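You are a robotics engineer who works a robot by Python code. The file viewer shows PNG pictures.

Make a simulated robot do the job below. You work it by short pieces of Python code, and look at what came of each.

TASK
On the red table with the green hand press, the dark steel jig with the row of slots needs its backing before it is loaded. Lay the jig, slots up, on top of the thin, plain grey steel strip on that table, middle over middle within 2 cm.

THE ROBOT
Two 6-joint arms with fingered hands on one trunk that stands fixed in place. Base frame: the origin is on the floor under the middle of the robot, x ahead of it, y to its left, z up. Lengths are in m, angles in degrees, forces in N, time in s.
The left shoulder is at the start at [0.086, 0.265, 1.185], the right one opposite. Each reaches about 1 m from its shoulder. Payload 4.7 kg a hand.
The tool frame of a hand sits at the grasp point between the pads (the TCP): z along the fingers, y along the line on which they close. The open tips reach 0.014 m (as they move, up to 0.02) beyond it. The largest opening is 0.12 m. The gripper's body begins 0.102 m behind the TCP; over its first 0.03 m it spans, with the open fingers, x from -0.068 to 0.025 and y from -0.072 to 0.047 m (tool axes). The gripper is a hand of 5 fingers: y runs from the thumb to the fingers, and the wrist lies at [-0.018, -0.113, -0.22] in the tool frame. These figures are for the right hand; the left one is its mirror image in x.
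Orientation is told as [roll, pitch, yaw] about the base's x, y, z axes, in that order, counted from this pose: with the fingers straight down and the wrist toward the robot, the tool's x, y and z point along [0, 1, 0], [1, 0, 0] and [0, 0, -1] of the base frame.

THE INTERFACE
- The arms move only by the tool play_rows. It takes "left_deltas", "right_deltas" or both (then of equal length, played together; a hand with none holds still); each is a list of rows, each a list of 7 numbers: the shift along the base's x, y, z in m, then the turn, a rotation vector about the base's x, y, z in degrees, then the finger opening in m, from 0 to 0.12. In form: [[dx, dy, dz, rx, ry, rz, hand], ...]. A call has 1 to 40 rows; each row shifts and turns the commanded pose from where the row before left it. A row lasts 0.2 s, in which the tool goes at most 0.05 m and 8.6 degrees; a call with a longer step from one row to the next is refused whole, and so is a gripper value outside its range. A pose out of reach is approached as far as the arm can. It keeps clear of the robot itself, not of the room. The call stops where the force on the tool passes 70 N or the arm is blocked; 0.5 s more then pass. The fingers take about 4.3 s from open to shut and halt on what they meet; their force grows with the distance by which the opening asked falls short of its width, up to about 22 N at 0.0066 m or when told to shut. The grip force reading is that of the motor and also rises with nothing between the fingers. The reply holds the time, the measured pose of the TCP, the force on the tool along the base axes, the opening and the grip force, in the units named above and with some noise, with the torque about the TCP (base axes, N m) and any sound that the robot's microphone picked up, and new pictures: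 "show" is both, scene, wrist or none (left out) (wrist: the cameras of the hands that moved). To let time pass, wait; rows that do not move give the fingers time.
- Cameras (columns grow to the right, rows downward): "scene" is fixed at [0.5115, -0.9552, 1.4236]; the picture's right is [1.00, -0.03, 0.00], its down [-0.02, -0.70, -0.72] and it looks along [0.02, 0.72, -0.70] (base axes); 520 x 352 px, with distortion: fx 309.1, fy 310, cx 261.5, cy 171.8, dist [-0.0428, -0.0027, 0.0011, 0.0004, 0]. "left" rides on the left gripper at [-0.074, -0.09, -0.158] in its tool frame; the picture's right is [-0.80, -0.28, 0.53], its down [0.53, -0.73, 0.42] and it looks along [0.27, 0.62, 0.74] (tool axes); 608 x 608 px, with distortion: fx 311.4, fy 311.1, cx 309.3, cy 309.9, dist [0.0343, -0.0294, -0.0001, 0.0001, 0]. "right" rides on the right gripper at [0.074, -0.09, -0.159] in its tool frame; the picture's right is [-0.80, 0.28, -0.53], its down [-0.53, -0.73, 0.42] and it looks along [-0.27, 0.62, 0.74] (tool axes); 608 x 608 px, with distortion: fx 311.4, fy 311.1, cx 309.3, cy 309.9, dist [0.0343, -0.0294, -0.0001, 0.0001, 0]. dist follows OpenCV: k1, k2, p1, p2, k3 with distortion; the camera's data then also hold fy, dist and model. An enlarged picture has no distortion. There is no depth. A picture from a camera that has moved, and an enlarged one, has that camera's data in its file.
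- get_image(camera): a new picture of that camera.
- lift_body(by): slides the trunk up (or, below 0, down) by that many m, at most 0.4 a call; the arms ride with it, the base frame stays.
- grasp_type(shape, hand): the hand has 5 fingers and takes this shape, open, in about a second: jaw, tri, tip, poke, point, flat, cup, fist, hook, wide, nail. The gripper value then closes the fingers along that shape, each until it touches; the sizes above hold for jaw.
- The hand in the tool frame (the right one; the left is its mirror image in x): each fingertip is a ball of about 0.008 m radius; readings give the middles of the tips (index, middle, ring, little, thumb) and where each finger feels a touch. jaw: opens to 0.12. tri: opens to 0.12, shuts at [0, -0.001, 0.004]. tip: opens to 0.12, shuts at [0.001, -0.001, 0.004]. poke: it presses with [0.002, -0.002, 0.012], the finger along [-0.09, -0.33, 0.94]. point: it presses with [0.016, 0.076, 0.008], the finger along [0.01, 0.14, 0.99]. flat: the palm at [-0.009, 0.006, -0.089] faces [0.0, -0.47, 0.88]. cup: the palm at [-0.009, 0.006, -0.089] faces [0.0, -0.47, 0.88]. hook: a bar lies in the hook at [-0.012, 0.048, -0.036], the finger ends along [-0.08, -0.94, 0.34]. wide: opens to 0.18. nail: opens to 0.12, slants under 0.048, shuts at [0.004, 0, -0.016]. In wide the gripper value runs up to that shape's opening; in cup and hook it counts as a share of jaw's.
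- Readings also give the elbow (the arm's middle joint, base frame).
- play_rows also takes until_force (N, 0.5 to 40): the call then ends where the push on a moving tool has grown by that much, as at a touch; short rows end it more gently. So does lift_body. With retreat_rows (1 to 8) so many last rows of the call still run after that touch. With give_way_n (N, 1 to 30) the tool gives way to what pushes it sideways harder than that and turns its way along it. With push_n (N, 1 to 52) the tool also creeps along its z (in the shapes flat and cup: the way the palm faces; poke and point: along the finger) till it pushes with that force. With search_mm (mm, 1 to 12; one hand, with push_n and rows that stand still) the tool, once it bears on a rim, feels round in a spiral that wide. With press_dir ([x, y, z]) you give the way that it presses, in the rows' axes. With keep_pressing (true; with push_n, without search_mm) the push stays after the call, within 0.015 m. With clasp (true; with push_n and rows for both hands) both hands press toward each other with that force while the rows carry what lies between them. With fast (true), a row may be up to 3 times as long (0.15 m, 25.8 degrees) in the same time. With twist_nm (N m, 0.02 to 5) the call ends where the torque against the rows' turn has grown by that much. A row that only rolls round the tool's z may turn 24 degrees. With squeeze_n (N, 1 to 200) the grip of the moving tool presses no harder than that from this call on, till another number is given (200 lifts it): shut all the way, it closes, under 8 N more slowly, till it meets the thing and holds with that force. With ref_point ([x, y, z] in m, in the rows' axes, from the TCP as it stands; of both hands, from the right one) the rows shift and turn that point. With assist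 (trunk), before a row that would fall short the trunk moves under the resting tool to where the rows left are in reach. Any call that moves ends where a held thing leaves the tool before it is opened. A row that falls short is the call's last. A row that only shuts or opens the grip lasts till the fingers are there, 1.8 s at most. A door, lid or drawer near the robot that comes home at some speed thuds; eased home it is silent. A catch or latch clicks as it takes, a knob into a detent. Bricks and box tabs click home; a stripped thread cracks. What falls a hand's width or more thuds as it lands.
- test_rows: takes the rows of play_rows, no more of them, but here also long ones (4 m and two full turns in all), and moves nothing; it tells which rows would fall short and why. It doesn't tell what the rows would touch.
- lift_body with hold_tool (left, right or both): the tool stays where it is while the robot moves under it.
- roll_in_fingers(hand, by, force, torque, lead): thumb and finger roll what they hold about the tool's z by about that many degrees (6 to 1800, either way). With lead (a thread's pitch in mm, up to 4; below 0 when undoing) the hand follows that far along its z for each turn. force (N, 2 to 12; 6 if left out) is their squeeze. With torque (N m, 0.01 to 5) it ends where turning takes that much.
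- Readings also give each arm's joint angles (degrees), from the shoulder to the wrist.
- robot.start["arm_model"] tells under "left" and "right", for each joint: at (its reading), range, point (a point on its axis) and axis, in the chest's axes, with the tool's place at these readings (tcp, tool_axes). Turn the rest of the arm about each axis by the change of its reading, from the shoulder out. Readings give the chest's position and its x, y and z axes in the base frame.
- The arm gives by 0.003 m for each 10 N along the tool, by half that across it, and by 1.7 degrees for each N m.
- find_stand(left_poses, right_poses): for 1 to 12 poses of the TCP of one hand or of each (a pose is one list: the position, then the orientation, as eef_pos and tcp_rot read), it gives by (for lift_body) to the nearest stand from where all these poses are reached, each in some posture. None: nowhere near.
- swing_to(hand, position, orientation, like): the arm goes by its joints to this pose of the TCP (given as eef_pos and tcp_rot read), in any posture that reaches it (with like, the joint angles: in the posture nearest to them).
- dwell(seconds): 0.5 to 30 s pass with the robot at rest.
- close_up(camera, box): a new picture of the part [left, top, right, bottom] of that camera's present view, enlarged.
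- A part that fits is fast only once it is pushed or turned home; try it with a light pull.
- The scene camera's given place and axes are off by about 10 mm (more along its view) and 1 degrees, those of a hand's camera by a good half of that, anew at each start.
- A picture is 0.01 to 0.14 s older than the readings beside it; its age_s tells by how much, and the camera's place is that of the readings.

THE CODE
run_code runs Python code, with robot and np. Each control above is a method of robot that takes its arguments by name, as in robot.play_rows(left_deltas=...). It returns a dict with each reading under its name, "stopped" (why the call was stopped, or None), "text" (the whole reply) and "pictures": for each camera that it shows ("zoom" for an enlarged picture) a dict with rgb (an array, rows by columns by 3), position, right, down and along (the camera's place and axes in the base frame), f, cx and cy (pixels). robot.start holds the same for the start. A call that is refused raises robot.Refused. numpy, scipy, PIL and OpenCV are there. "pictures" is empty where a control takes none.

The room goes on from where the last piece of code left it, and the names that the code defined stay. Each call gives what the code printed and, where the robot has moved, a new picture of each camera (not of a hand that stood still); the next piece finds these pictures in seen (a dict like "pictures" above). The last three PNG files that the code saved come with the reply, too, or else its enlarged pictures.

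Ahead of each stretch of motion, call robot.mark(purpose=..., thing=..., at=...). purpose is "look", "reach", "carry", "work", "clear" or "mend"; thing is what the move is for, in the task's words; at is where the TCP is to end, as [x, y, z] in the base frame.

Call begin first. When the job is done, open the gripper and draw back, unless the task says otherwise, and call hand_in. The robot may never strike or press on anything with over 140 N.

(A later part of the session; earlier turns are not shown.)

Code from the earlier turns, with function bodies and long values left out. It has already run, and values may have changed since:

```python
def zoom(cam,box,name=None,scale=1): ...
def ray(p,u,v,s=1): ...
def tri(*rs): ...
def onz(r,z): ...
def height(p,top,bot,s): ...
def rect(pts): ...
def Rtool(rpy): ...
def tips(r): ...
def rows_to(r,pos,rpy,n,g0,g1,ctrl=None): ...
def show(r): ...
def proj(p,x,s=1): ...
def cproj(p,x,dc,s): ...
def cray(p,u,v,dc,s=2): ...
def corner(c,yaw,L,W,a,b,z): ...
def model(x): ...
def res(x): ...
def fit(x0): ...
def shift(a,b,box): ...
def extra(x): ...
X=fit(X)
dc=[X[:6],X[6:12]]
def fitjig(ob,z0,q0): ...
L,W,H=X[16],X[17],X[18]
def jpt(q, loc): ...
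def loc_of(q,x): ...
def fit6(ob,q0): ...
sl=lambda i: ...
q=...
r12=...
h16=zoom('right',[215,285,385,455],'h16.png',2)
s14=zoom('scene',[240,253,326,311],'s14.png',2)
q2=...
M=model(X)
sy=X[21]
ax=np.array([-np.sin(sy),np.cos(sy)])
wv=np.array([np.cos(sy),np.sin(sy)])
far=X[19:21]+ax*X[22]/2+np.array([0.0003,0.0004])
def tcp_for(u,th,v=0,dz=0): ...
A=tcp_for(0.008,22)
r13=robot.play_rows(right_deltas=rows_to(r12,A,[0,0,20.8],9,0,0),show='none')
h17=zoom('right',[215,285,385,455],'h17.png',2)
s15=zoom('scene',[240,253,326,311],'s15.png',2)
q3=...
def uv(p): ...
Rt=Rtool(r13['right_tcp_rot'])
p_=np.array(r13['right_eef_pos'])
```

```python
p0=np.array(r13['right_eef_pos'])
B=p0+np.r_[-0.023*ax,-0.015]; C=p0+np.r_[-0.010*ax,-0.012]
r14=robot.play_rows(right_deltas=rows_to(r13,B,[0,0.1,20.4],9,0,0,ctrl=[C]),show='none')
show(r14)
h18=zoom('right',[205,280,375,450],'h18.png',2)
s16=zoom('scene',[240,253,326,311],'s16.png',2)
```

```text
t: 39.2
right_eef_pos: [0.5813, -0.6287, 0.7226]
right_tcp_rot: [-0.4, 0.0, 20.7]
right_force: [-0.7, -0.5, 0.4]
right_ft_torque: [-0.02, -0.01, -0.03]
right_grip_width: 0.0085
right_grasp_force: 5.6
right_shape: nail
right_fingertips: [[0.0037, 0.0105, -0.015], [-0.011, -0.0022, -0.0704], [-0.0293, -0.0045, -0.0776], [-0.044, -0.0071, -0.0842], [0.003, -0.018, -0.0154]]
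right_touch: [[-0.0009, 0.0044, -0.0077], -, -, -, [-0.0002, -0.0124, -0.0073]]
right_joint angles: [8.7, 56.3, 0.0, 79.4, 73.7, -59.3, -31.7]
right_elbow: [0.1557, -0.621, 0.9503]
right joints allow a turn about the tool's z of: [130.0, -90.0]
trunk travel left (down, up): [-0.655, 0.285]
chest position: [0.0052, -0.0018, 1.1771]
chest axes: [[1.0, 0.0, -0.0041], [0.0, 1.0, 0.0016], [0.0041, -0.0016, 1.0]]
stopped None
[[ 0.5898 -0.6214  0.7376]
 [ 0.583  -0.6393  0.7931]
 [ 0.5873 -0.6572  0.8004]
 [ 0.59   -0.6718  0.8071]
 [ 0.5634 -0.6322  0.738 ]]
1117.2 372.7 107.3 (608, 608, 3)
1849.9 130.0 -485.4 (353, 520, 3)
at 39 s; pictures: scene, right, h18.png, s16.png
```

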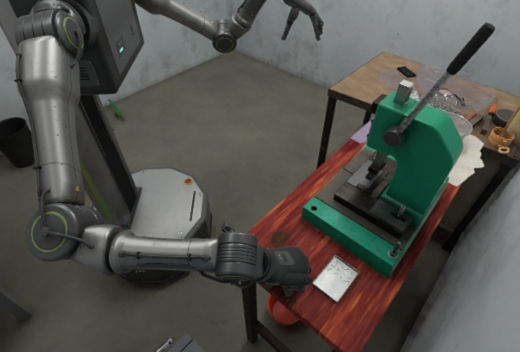

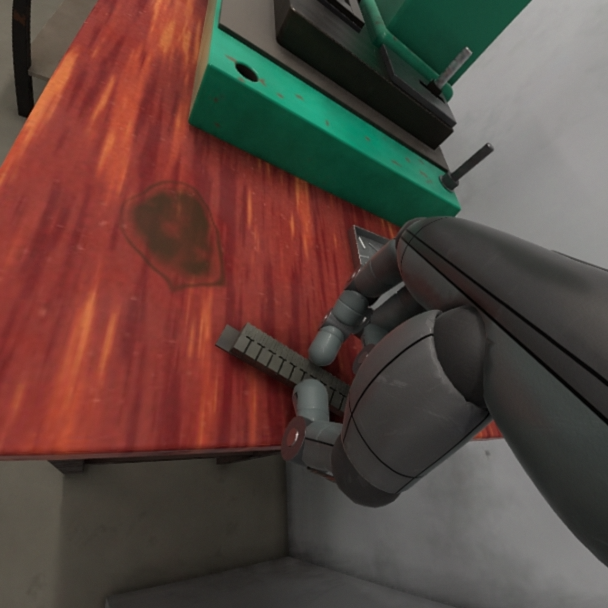

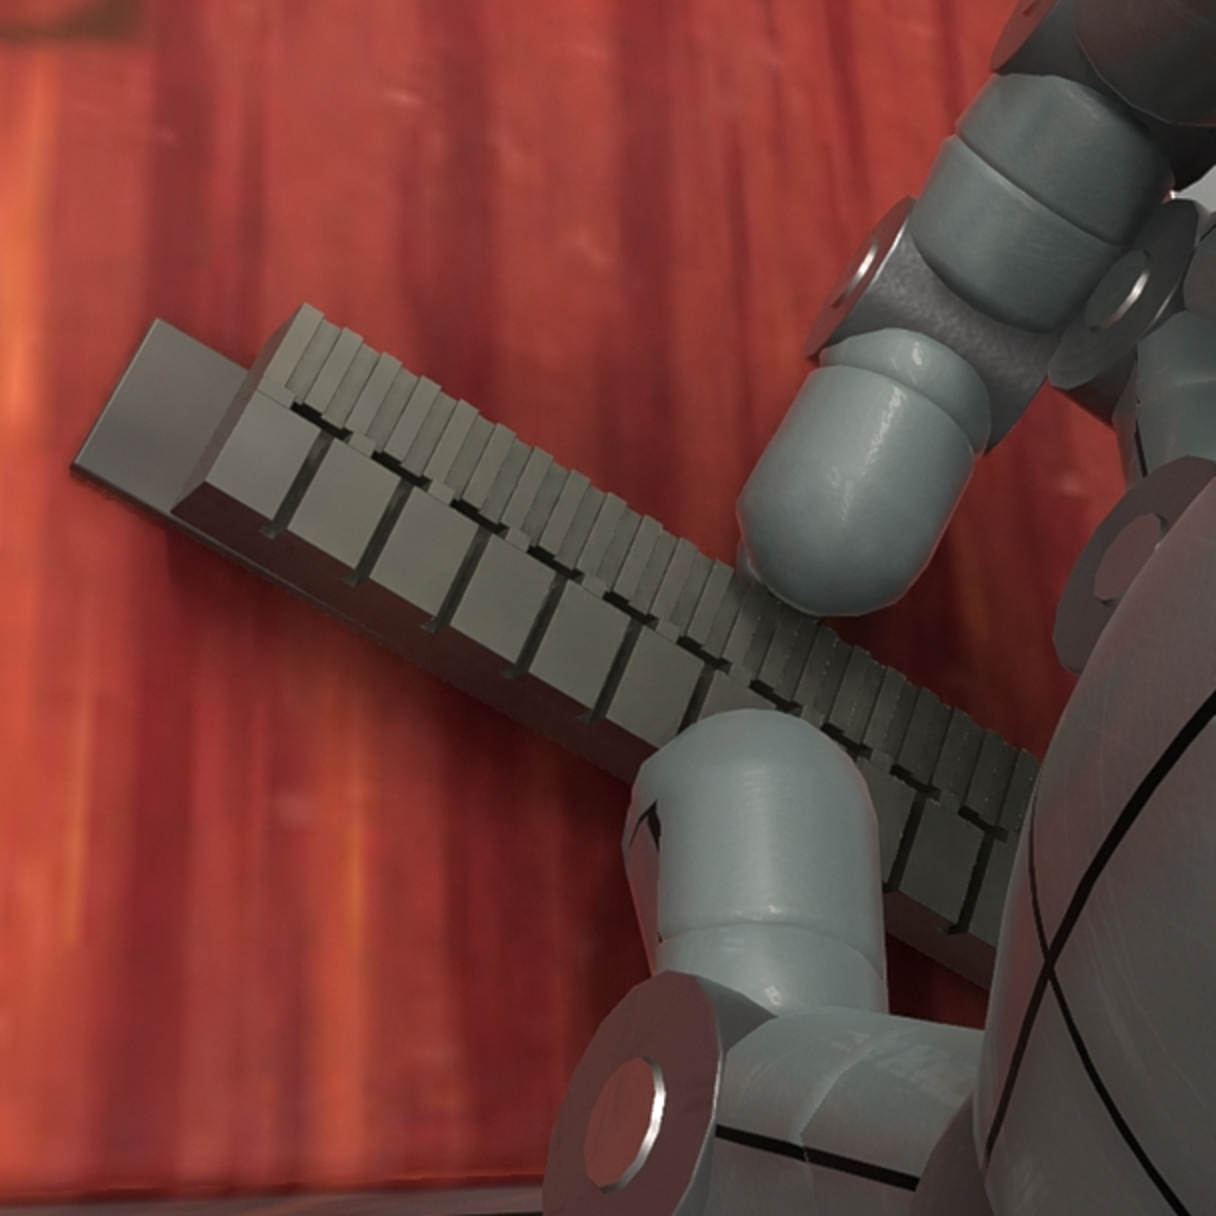

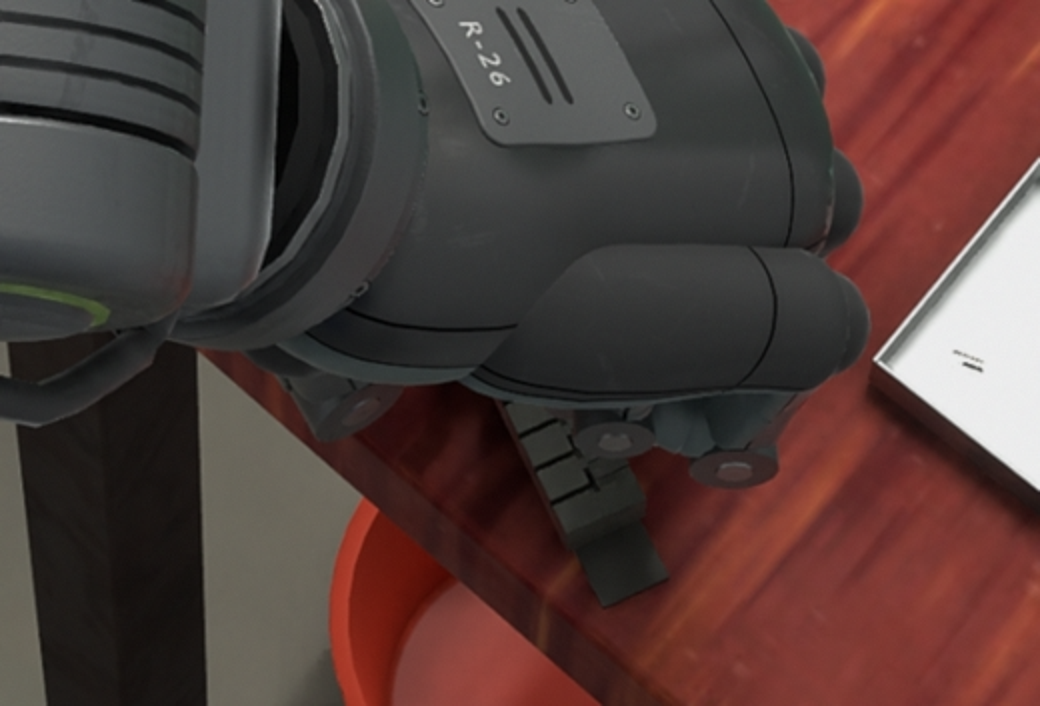

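```python
q4=fit6([(h18,1,(-W/2,L/2,H/2),205,479),(h18,1,(W/2,L/2,H/2),305,302),(h18,1,(-W/2,L/2,-H/2),170,512),
(h18,1,sl(0),278,522),(h18,1,sl(1),361,570),(h18,1,sl(2),442,617),(h18,1,sl(3),521,663),(h18,1,sl(4),598,710),(h18,1,sl(8),893,880),(h18,1,sl(9),963,922),
(s16,0,(-W/2,-L/2,-H/2),569,549),(s16,0,(W/2,-L/2,-H/2),645,518),(s16,0,(-W/2,-L/2,H/2),569,530)],q3+[0.01,-0.02,-0.01,0.3,0,0])
for a in(-1,1):
    for b in(-1,1): print(a,b,uv(jpt(q4,(a*W/2,b*L/2,-H/2))))
print('strip far',[uv(onz(cray(h18,*p,dc[1]),X[12]+0.001)) for p in [(73,465),(158,318)]])
print('strip near',[uv(onz(cray(s16,*p,dc[0]),X[12]+0.001)) for p in [(604,604),(669,576)]])
Rt=Rtool(r14['right_tcp_rot']);p_=np.array(r14['right_eef_pos'])
for c_ in r14['right_touch']:
    if c_: print('nail',loc_of(q4,p_+Rt@c_))
```

```text
centre [ 0.5774 -0.6244  0.7265] yaw,tilt,roll [19.9605 -1.7024 -3.8932] res 2.491100185810751
-1 -1 [-0.0431 -0.0088  0.7231]
-1 1 [ 0.048  -0.0071  0.7204]
1 -1 [-0.0434  0.0077  0.7242]
1 1 [0.0477 0.0095 0.7215]
strip far [array([ 0.0569, -0.0087,  0.7226]), array([0.0568, 0.0056, 0.7226])]
strip near [array([-0.0554, -0.0068,  0.7226]), array([-0.0557,  0.0071,  0.7226])]
nail [ 0.0068 -0.0063  0.0032]
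nail [-0.01   -0.0058  0.0039]
at 39 s; pictures: none, as the robot has not moved
```

```python
r15=robot.play_rows(right_deltas=[[0,0,-0.001,0,0,0,0.0]]*4,until_force=2,show='none')
show(r15)
h19=zoom('right',[205,280,375,450],'h19.png',2)
s17=zoom('scene',[240,253,326,311],'s17.png',2)
```

```text
t: 40.3
right_eef_pos: [0.5797, -0.6276, 0.7208]
right_tcp_rot: [-0.4, 0.0, 20.7]
right_force: [1.1, -0.6, -0.2]
right_ft_torque: [0.01, 0.0, -0.01]
right_grip_width: 0.0088
right_grasp_force: 6.1
right_shape: nail
right_fingertips: [[0.0037, 0.0105, -0.015], [-0.011, -0.0022, -0.0704], [-0.0293, -0.0045, -0.0776], [-0.044, -0.0071, -0.0842], [0.0036, -0.0183, -0.0162]]
right_touch: [[-0.0016, 0.0049, -0.0076], -, -, -, [-0.0002, -0.0119, -0.0072]]
right_joint angles: [8.6, 56.4, 0.0, 79.5, 73.7, -59.3, -31.7]
right_elbow: [0.1557, -0.621, 0.9503]
right joints allow a turn about the tool's z of: [130.0, -80.0]
trunk travel left (down, up): [-0.656, 0.284]
chest position: [0.0052, -0.0017, 1.1771]
chest axes: [[1.0, 0.0, -0.004], [0.0, 1.0, 0.0016], [0.004, -0.0016, 1.0]]
stopped in row 3 (right hand): the force on the tool changed by as much as was asked; the commanded pose now lies on the row's line, as far along as the tool got
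stopped stopped in row 3 (right hand): the force on the tool changed by as much as was asked; the commanded pose now lies on the row's line, as far along as the tool got
[[ 0.5882 -0.6203  0.7358]
 [ 0.5814 -0.6382  0.7913]
 [ 0.5857 -0.6561  0.7986]
 [ 0.5884 -0.6707  0.8053]
 [ 0.5613 -0.6306  0.737 ]]
1117.2 372.7 107.3 (608, 608, 3)
1849.9 130.0 -485.4 (353, 520, 3)
at 40 s; pictures: scene, h19.png, s17.png
```

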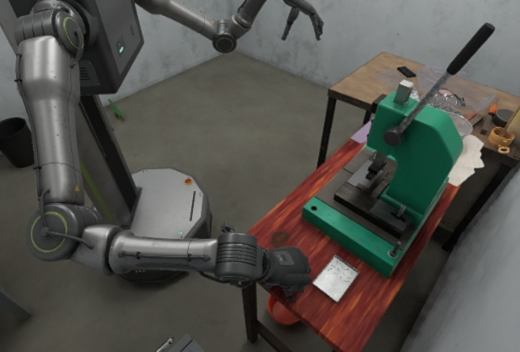

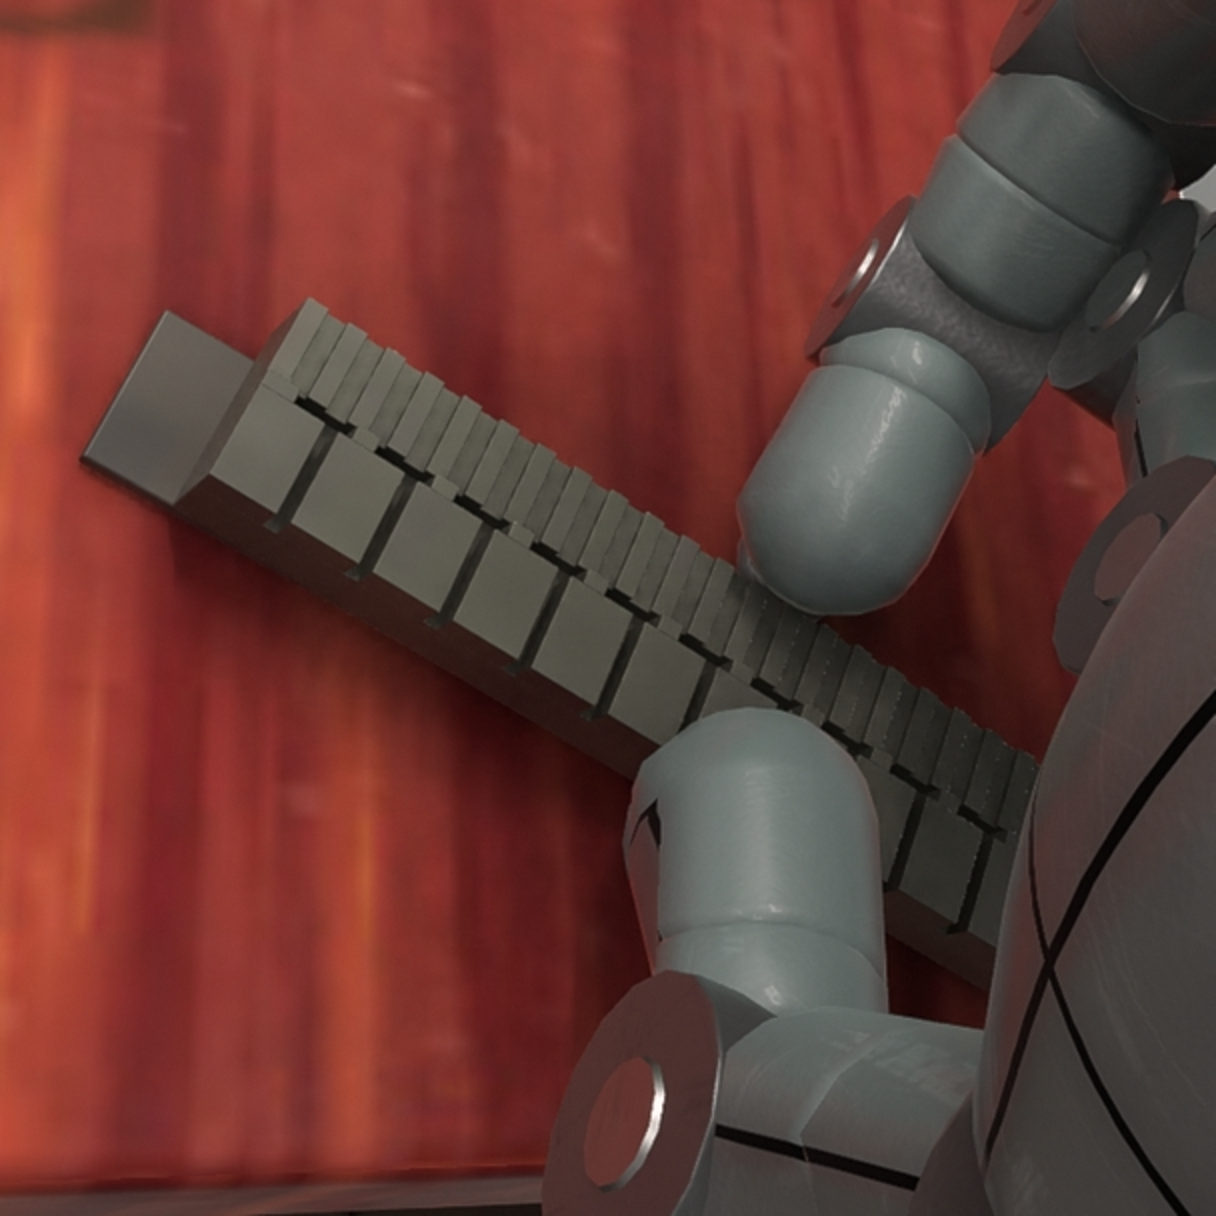

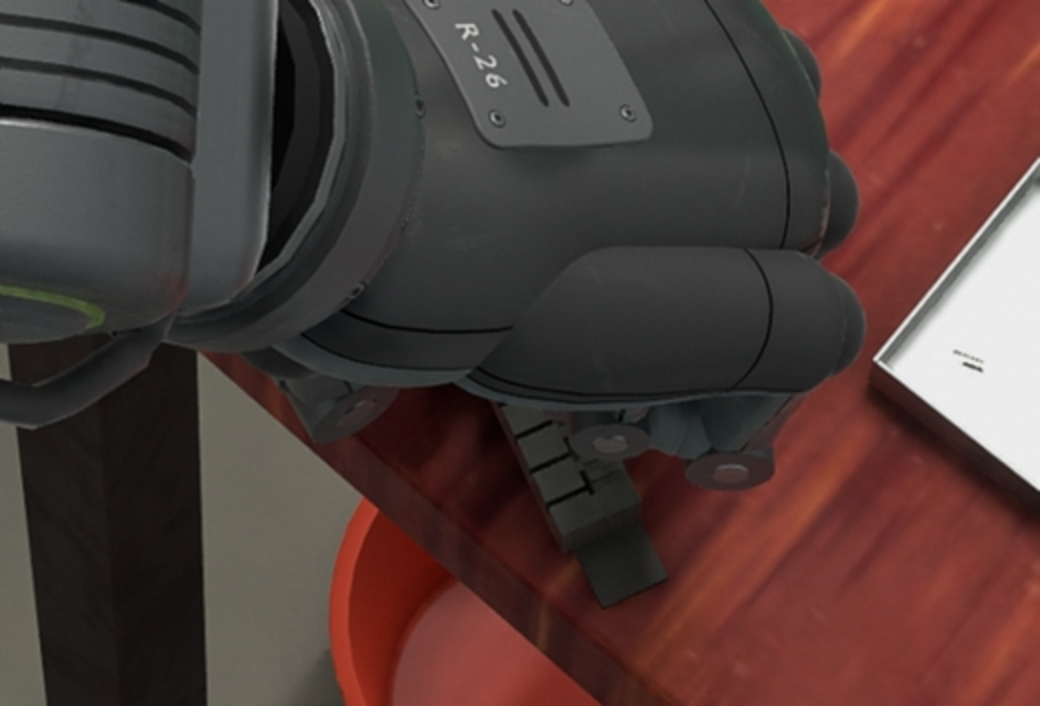

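```python
robot.mark(purpose='clear',thing='dark steel jig',at=[0.53,-0.58,0.87])
r16=robot.play_rows(right_deltas=[[0,0,0,0,0,0,0.03]]*2,show='none')
show(r16)
if r16['right_grip_width']>0.026 and not any(r16.get('right_touch') or []):
    p0=np.array(r16['right_eef_pos'])
    rows=rows_to(r16,[0.53,-0.58,0.87],[0,0,10],12,0.03,0.03,ctrl=[p0+[0,0,0.07],p0+[0,0,0.13]])
    for i,row in enumerate(rows): row[6]=0.03 if i<4 else 0.03+0.004*(i-3)
    r17=robot.play_rows(right_deltas=rows,show='none')
    show(r17)
s18=zoom('scene',[240,253,326,311],'s18.png',2)
```

```text
t: 41.9
right_eef_pos: [0.5798, -0.6275, 0.7211]
right_tcp_rot: [-0.4, 0.0, 20.7]
right_force: [-0.5, -0.1, 0.4]
right_mean force: [0.18, 0.19, -0.14]
right_ft_torque: [0.01, -0.02, -0.01]
right_grip_width: 0.0298
right_grasp_force: 0.1
right_shape: nail
right_fingertips: [[0.0022, 0.0223, -0.014], [-0.0092, -0.0047, -0.0574], [-0.0296, -0.0087, -0.0668], [-0.0427, -0.0099, -0.0736], [0.0027, -0.0248, -0.0173]]
right_joint angles: [8.6, 56.4, 0.0, 79.5, 73.8, -59.3, -31.7]
right_elbow: [0.1557, -0.621, 0.9503]
right joints allow a turn about the tool's z of: [130.0, -80.0]
trunk travel left (down, up): [-0.656, 0.284]
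chest position: [0.0051, -0.0017, 1.1771]
chest axes: [[1.0, 0.0, -0.004], [0.0, 1.0, 0.0015], [0.004, -0.0015, 1.0]]
stopped None
[[ 0.5998 -0.6175  0.7351]
 [ 0.5785 -0.6374  0.7786]
 [ 0.582  -0.6578  0.7881]
 [ 0.5855 -0.6705  0.795 ]
 [ 0.5556 -0.6336  0.7384]]
t: 44.8
right_eef_pos: [0.5322, -0.5819, 0.8696]
right_tcp_rot: [-0.1, -0.2, 10.1]
right_force: [-0.2, 0.8, -0.1]
right_ft_torque: [-0.01, -0.01, -0.03]
right_grip_width: 0.0611
right_grasp_force: 0.0
right_shape: nail
right_fingertips: [[0.0005, 0.039, -0.0034], [-0.0108, -0.0055, -0.0557], [-0.0296, -0.0087, -0.0668], [-0.0424, -0.01, -0.073], [0.0004, -0.0395, -0.0046]]
right_joint angles: [-1.0, 77.0, 0.0, 107.9, 72.1, -56.0, 8.5]
right_elbow: [0.0984, -0.6842, 1.0832]
right joints allow a turn about the tool's z of: [70.0, -90.0]
trunk travel left (down, up): [-0.656, 0.284]
chest position: [0.0048, -0.0018, 1.1771]
chest axes: [[1.0, 0.0, -0.0037], [0.0, 1.0, 0.0016], [0.0037, -0.0016, 1.0]]
stopped None
[[ 0.5705 -0.5746  0.8731]
 [ 0.5285 -0.5934  0.9253]
 [ 0.5286 -0.6125  0.9364]
 [ 0.5295 -0.6253  0.9426]
 [ 0.4932 -0.5884  0.8741]]
1849.9 130.0 -485.4 (353, 520, 3)
at 45 s; pictures: scene, right, s18.png
```

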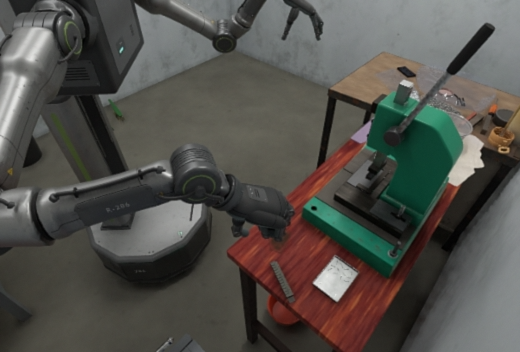

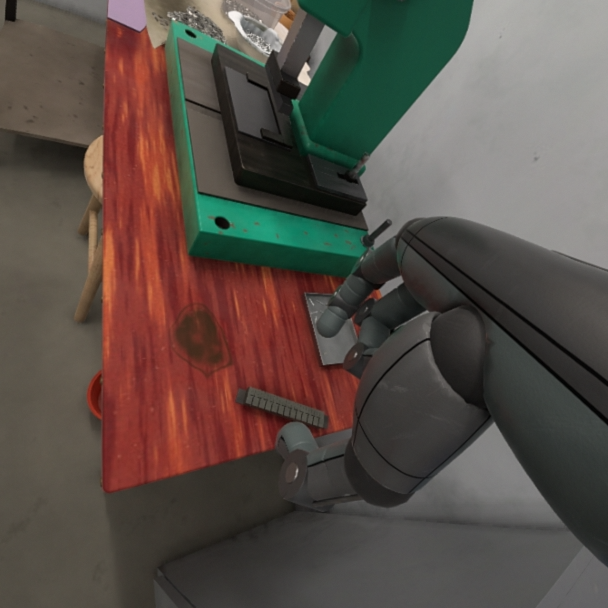

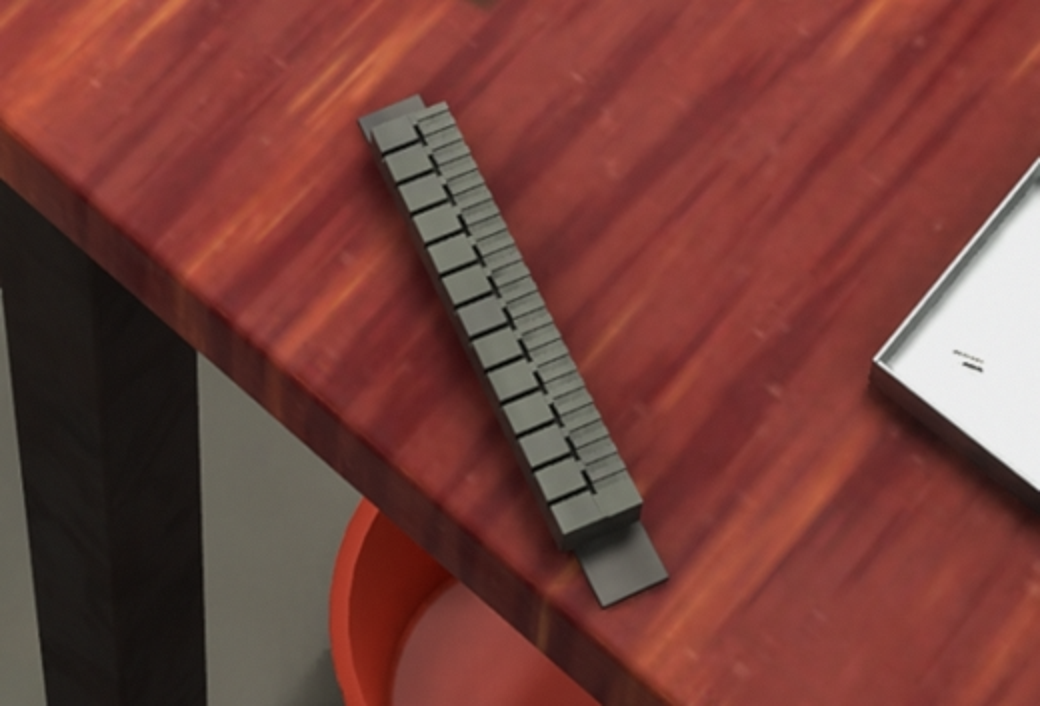

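```python
jr=rect([onz(cray(s18,*p,dc[0]),X[12]+0.001+H) for p in [(372,130),(445,101),(565,534),(642,503)]])
sr=rect([onz(cray(s18,*p,dc[0]),X[12]+0.001) for p in [(359,120),(419,95),(602,604),(668,576)]])
print(jr,sr,np.linalg.norm((jr[0]-sr[0])[:2]))
h20=zoom('right',[228,352,338,462],'h20.png',2)
```

```text
(array([ 0.5772, -0.625 ,  0.731 ]), np.float64(0.09142124079021714), np.float64(0.016482971177435378), np.float64(19.854143711857322)) (array([ 0.5782, -0.6269,  0.7226]), np.float64(0.11050267435039558), np.float64(0.01402315465434811), np.float64(21.14723004867922)) 0.0021655927345898785
1724.5 448.9 -231.4 (608, 608, 3)
at 45 s; pictures: h20.png
```

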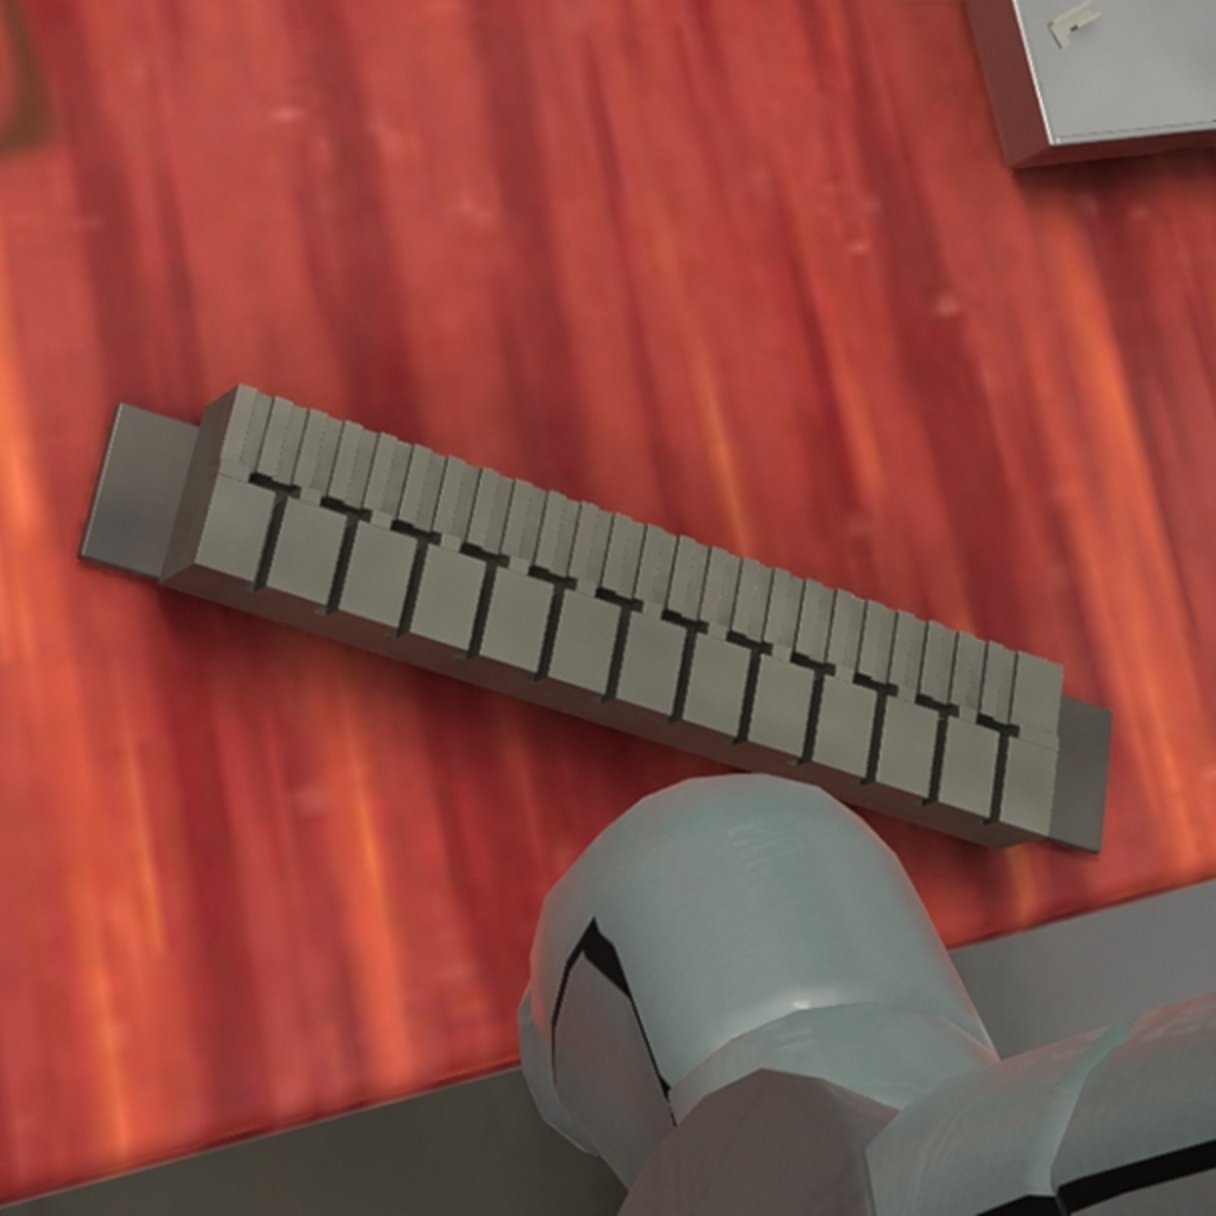

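Request:
hand_in()

```text
Handed in.
```

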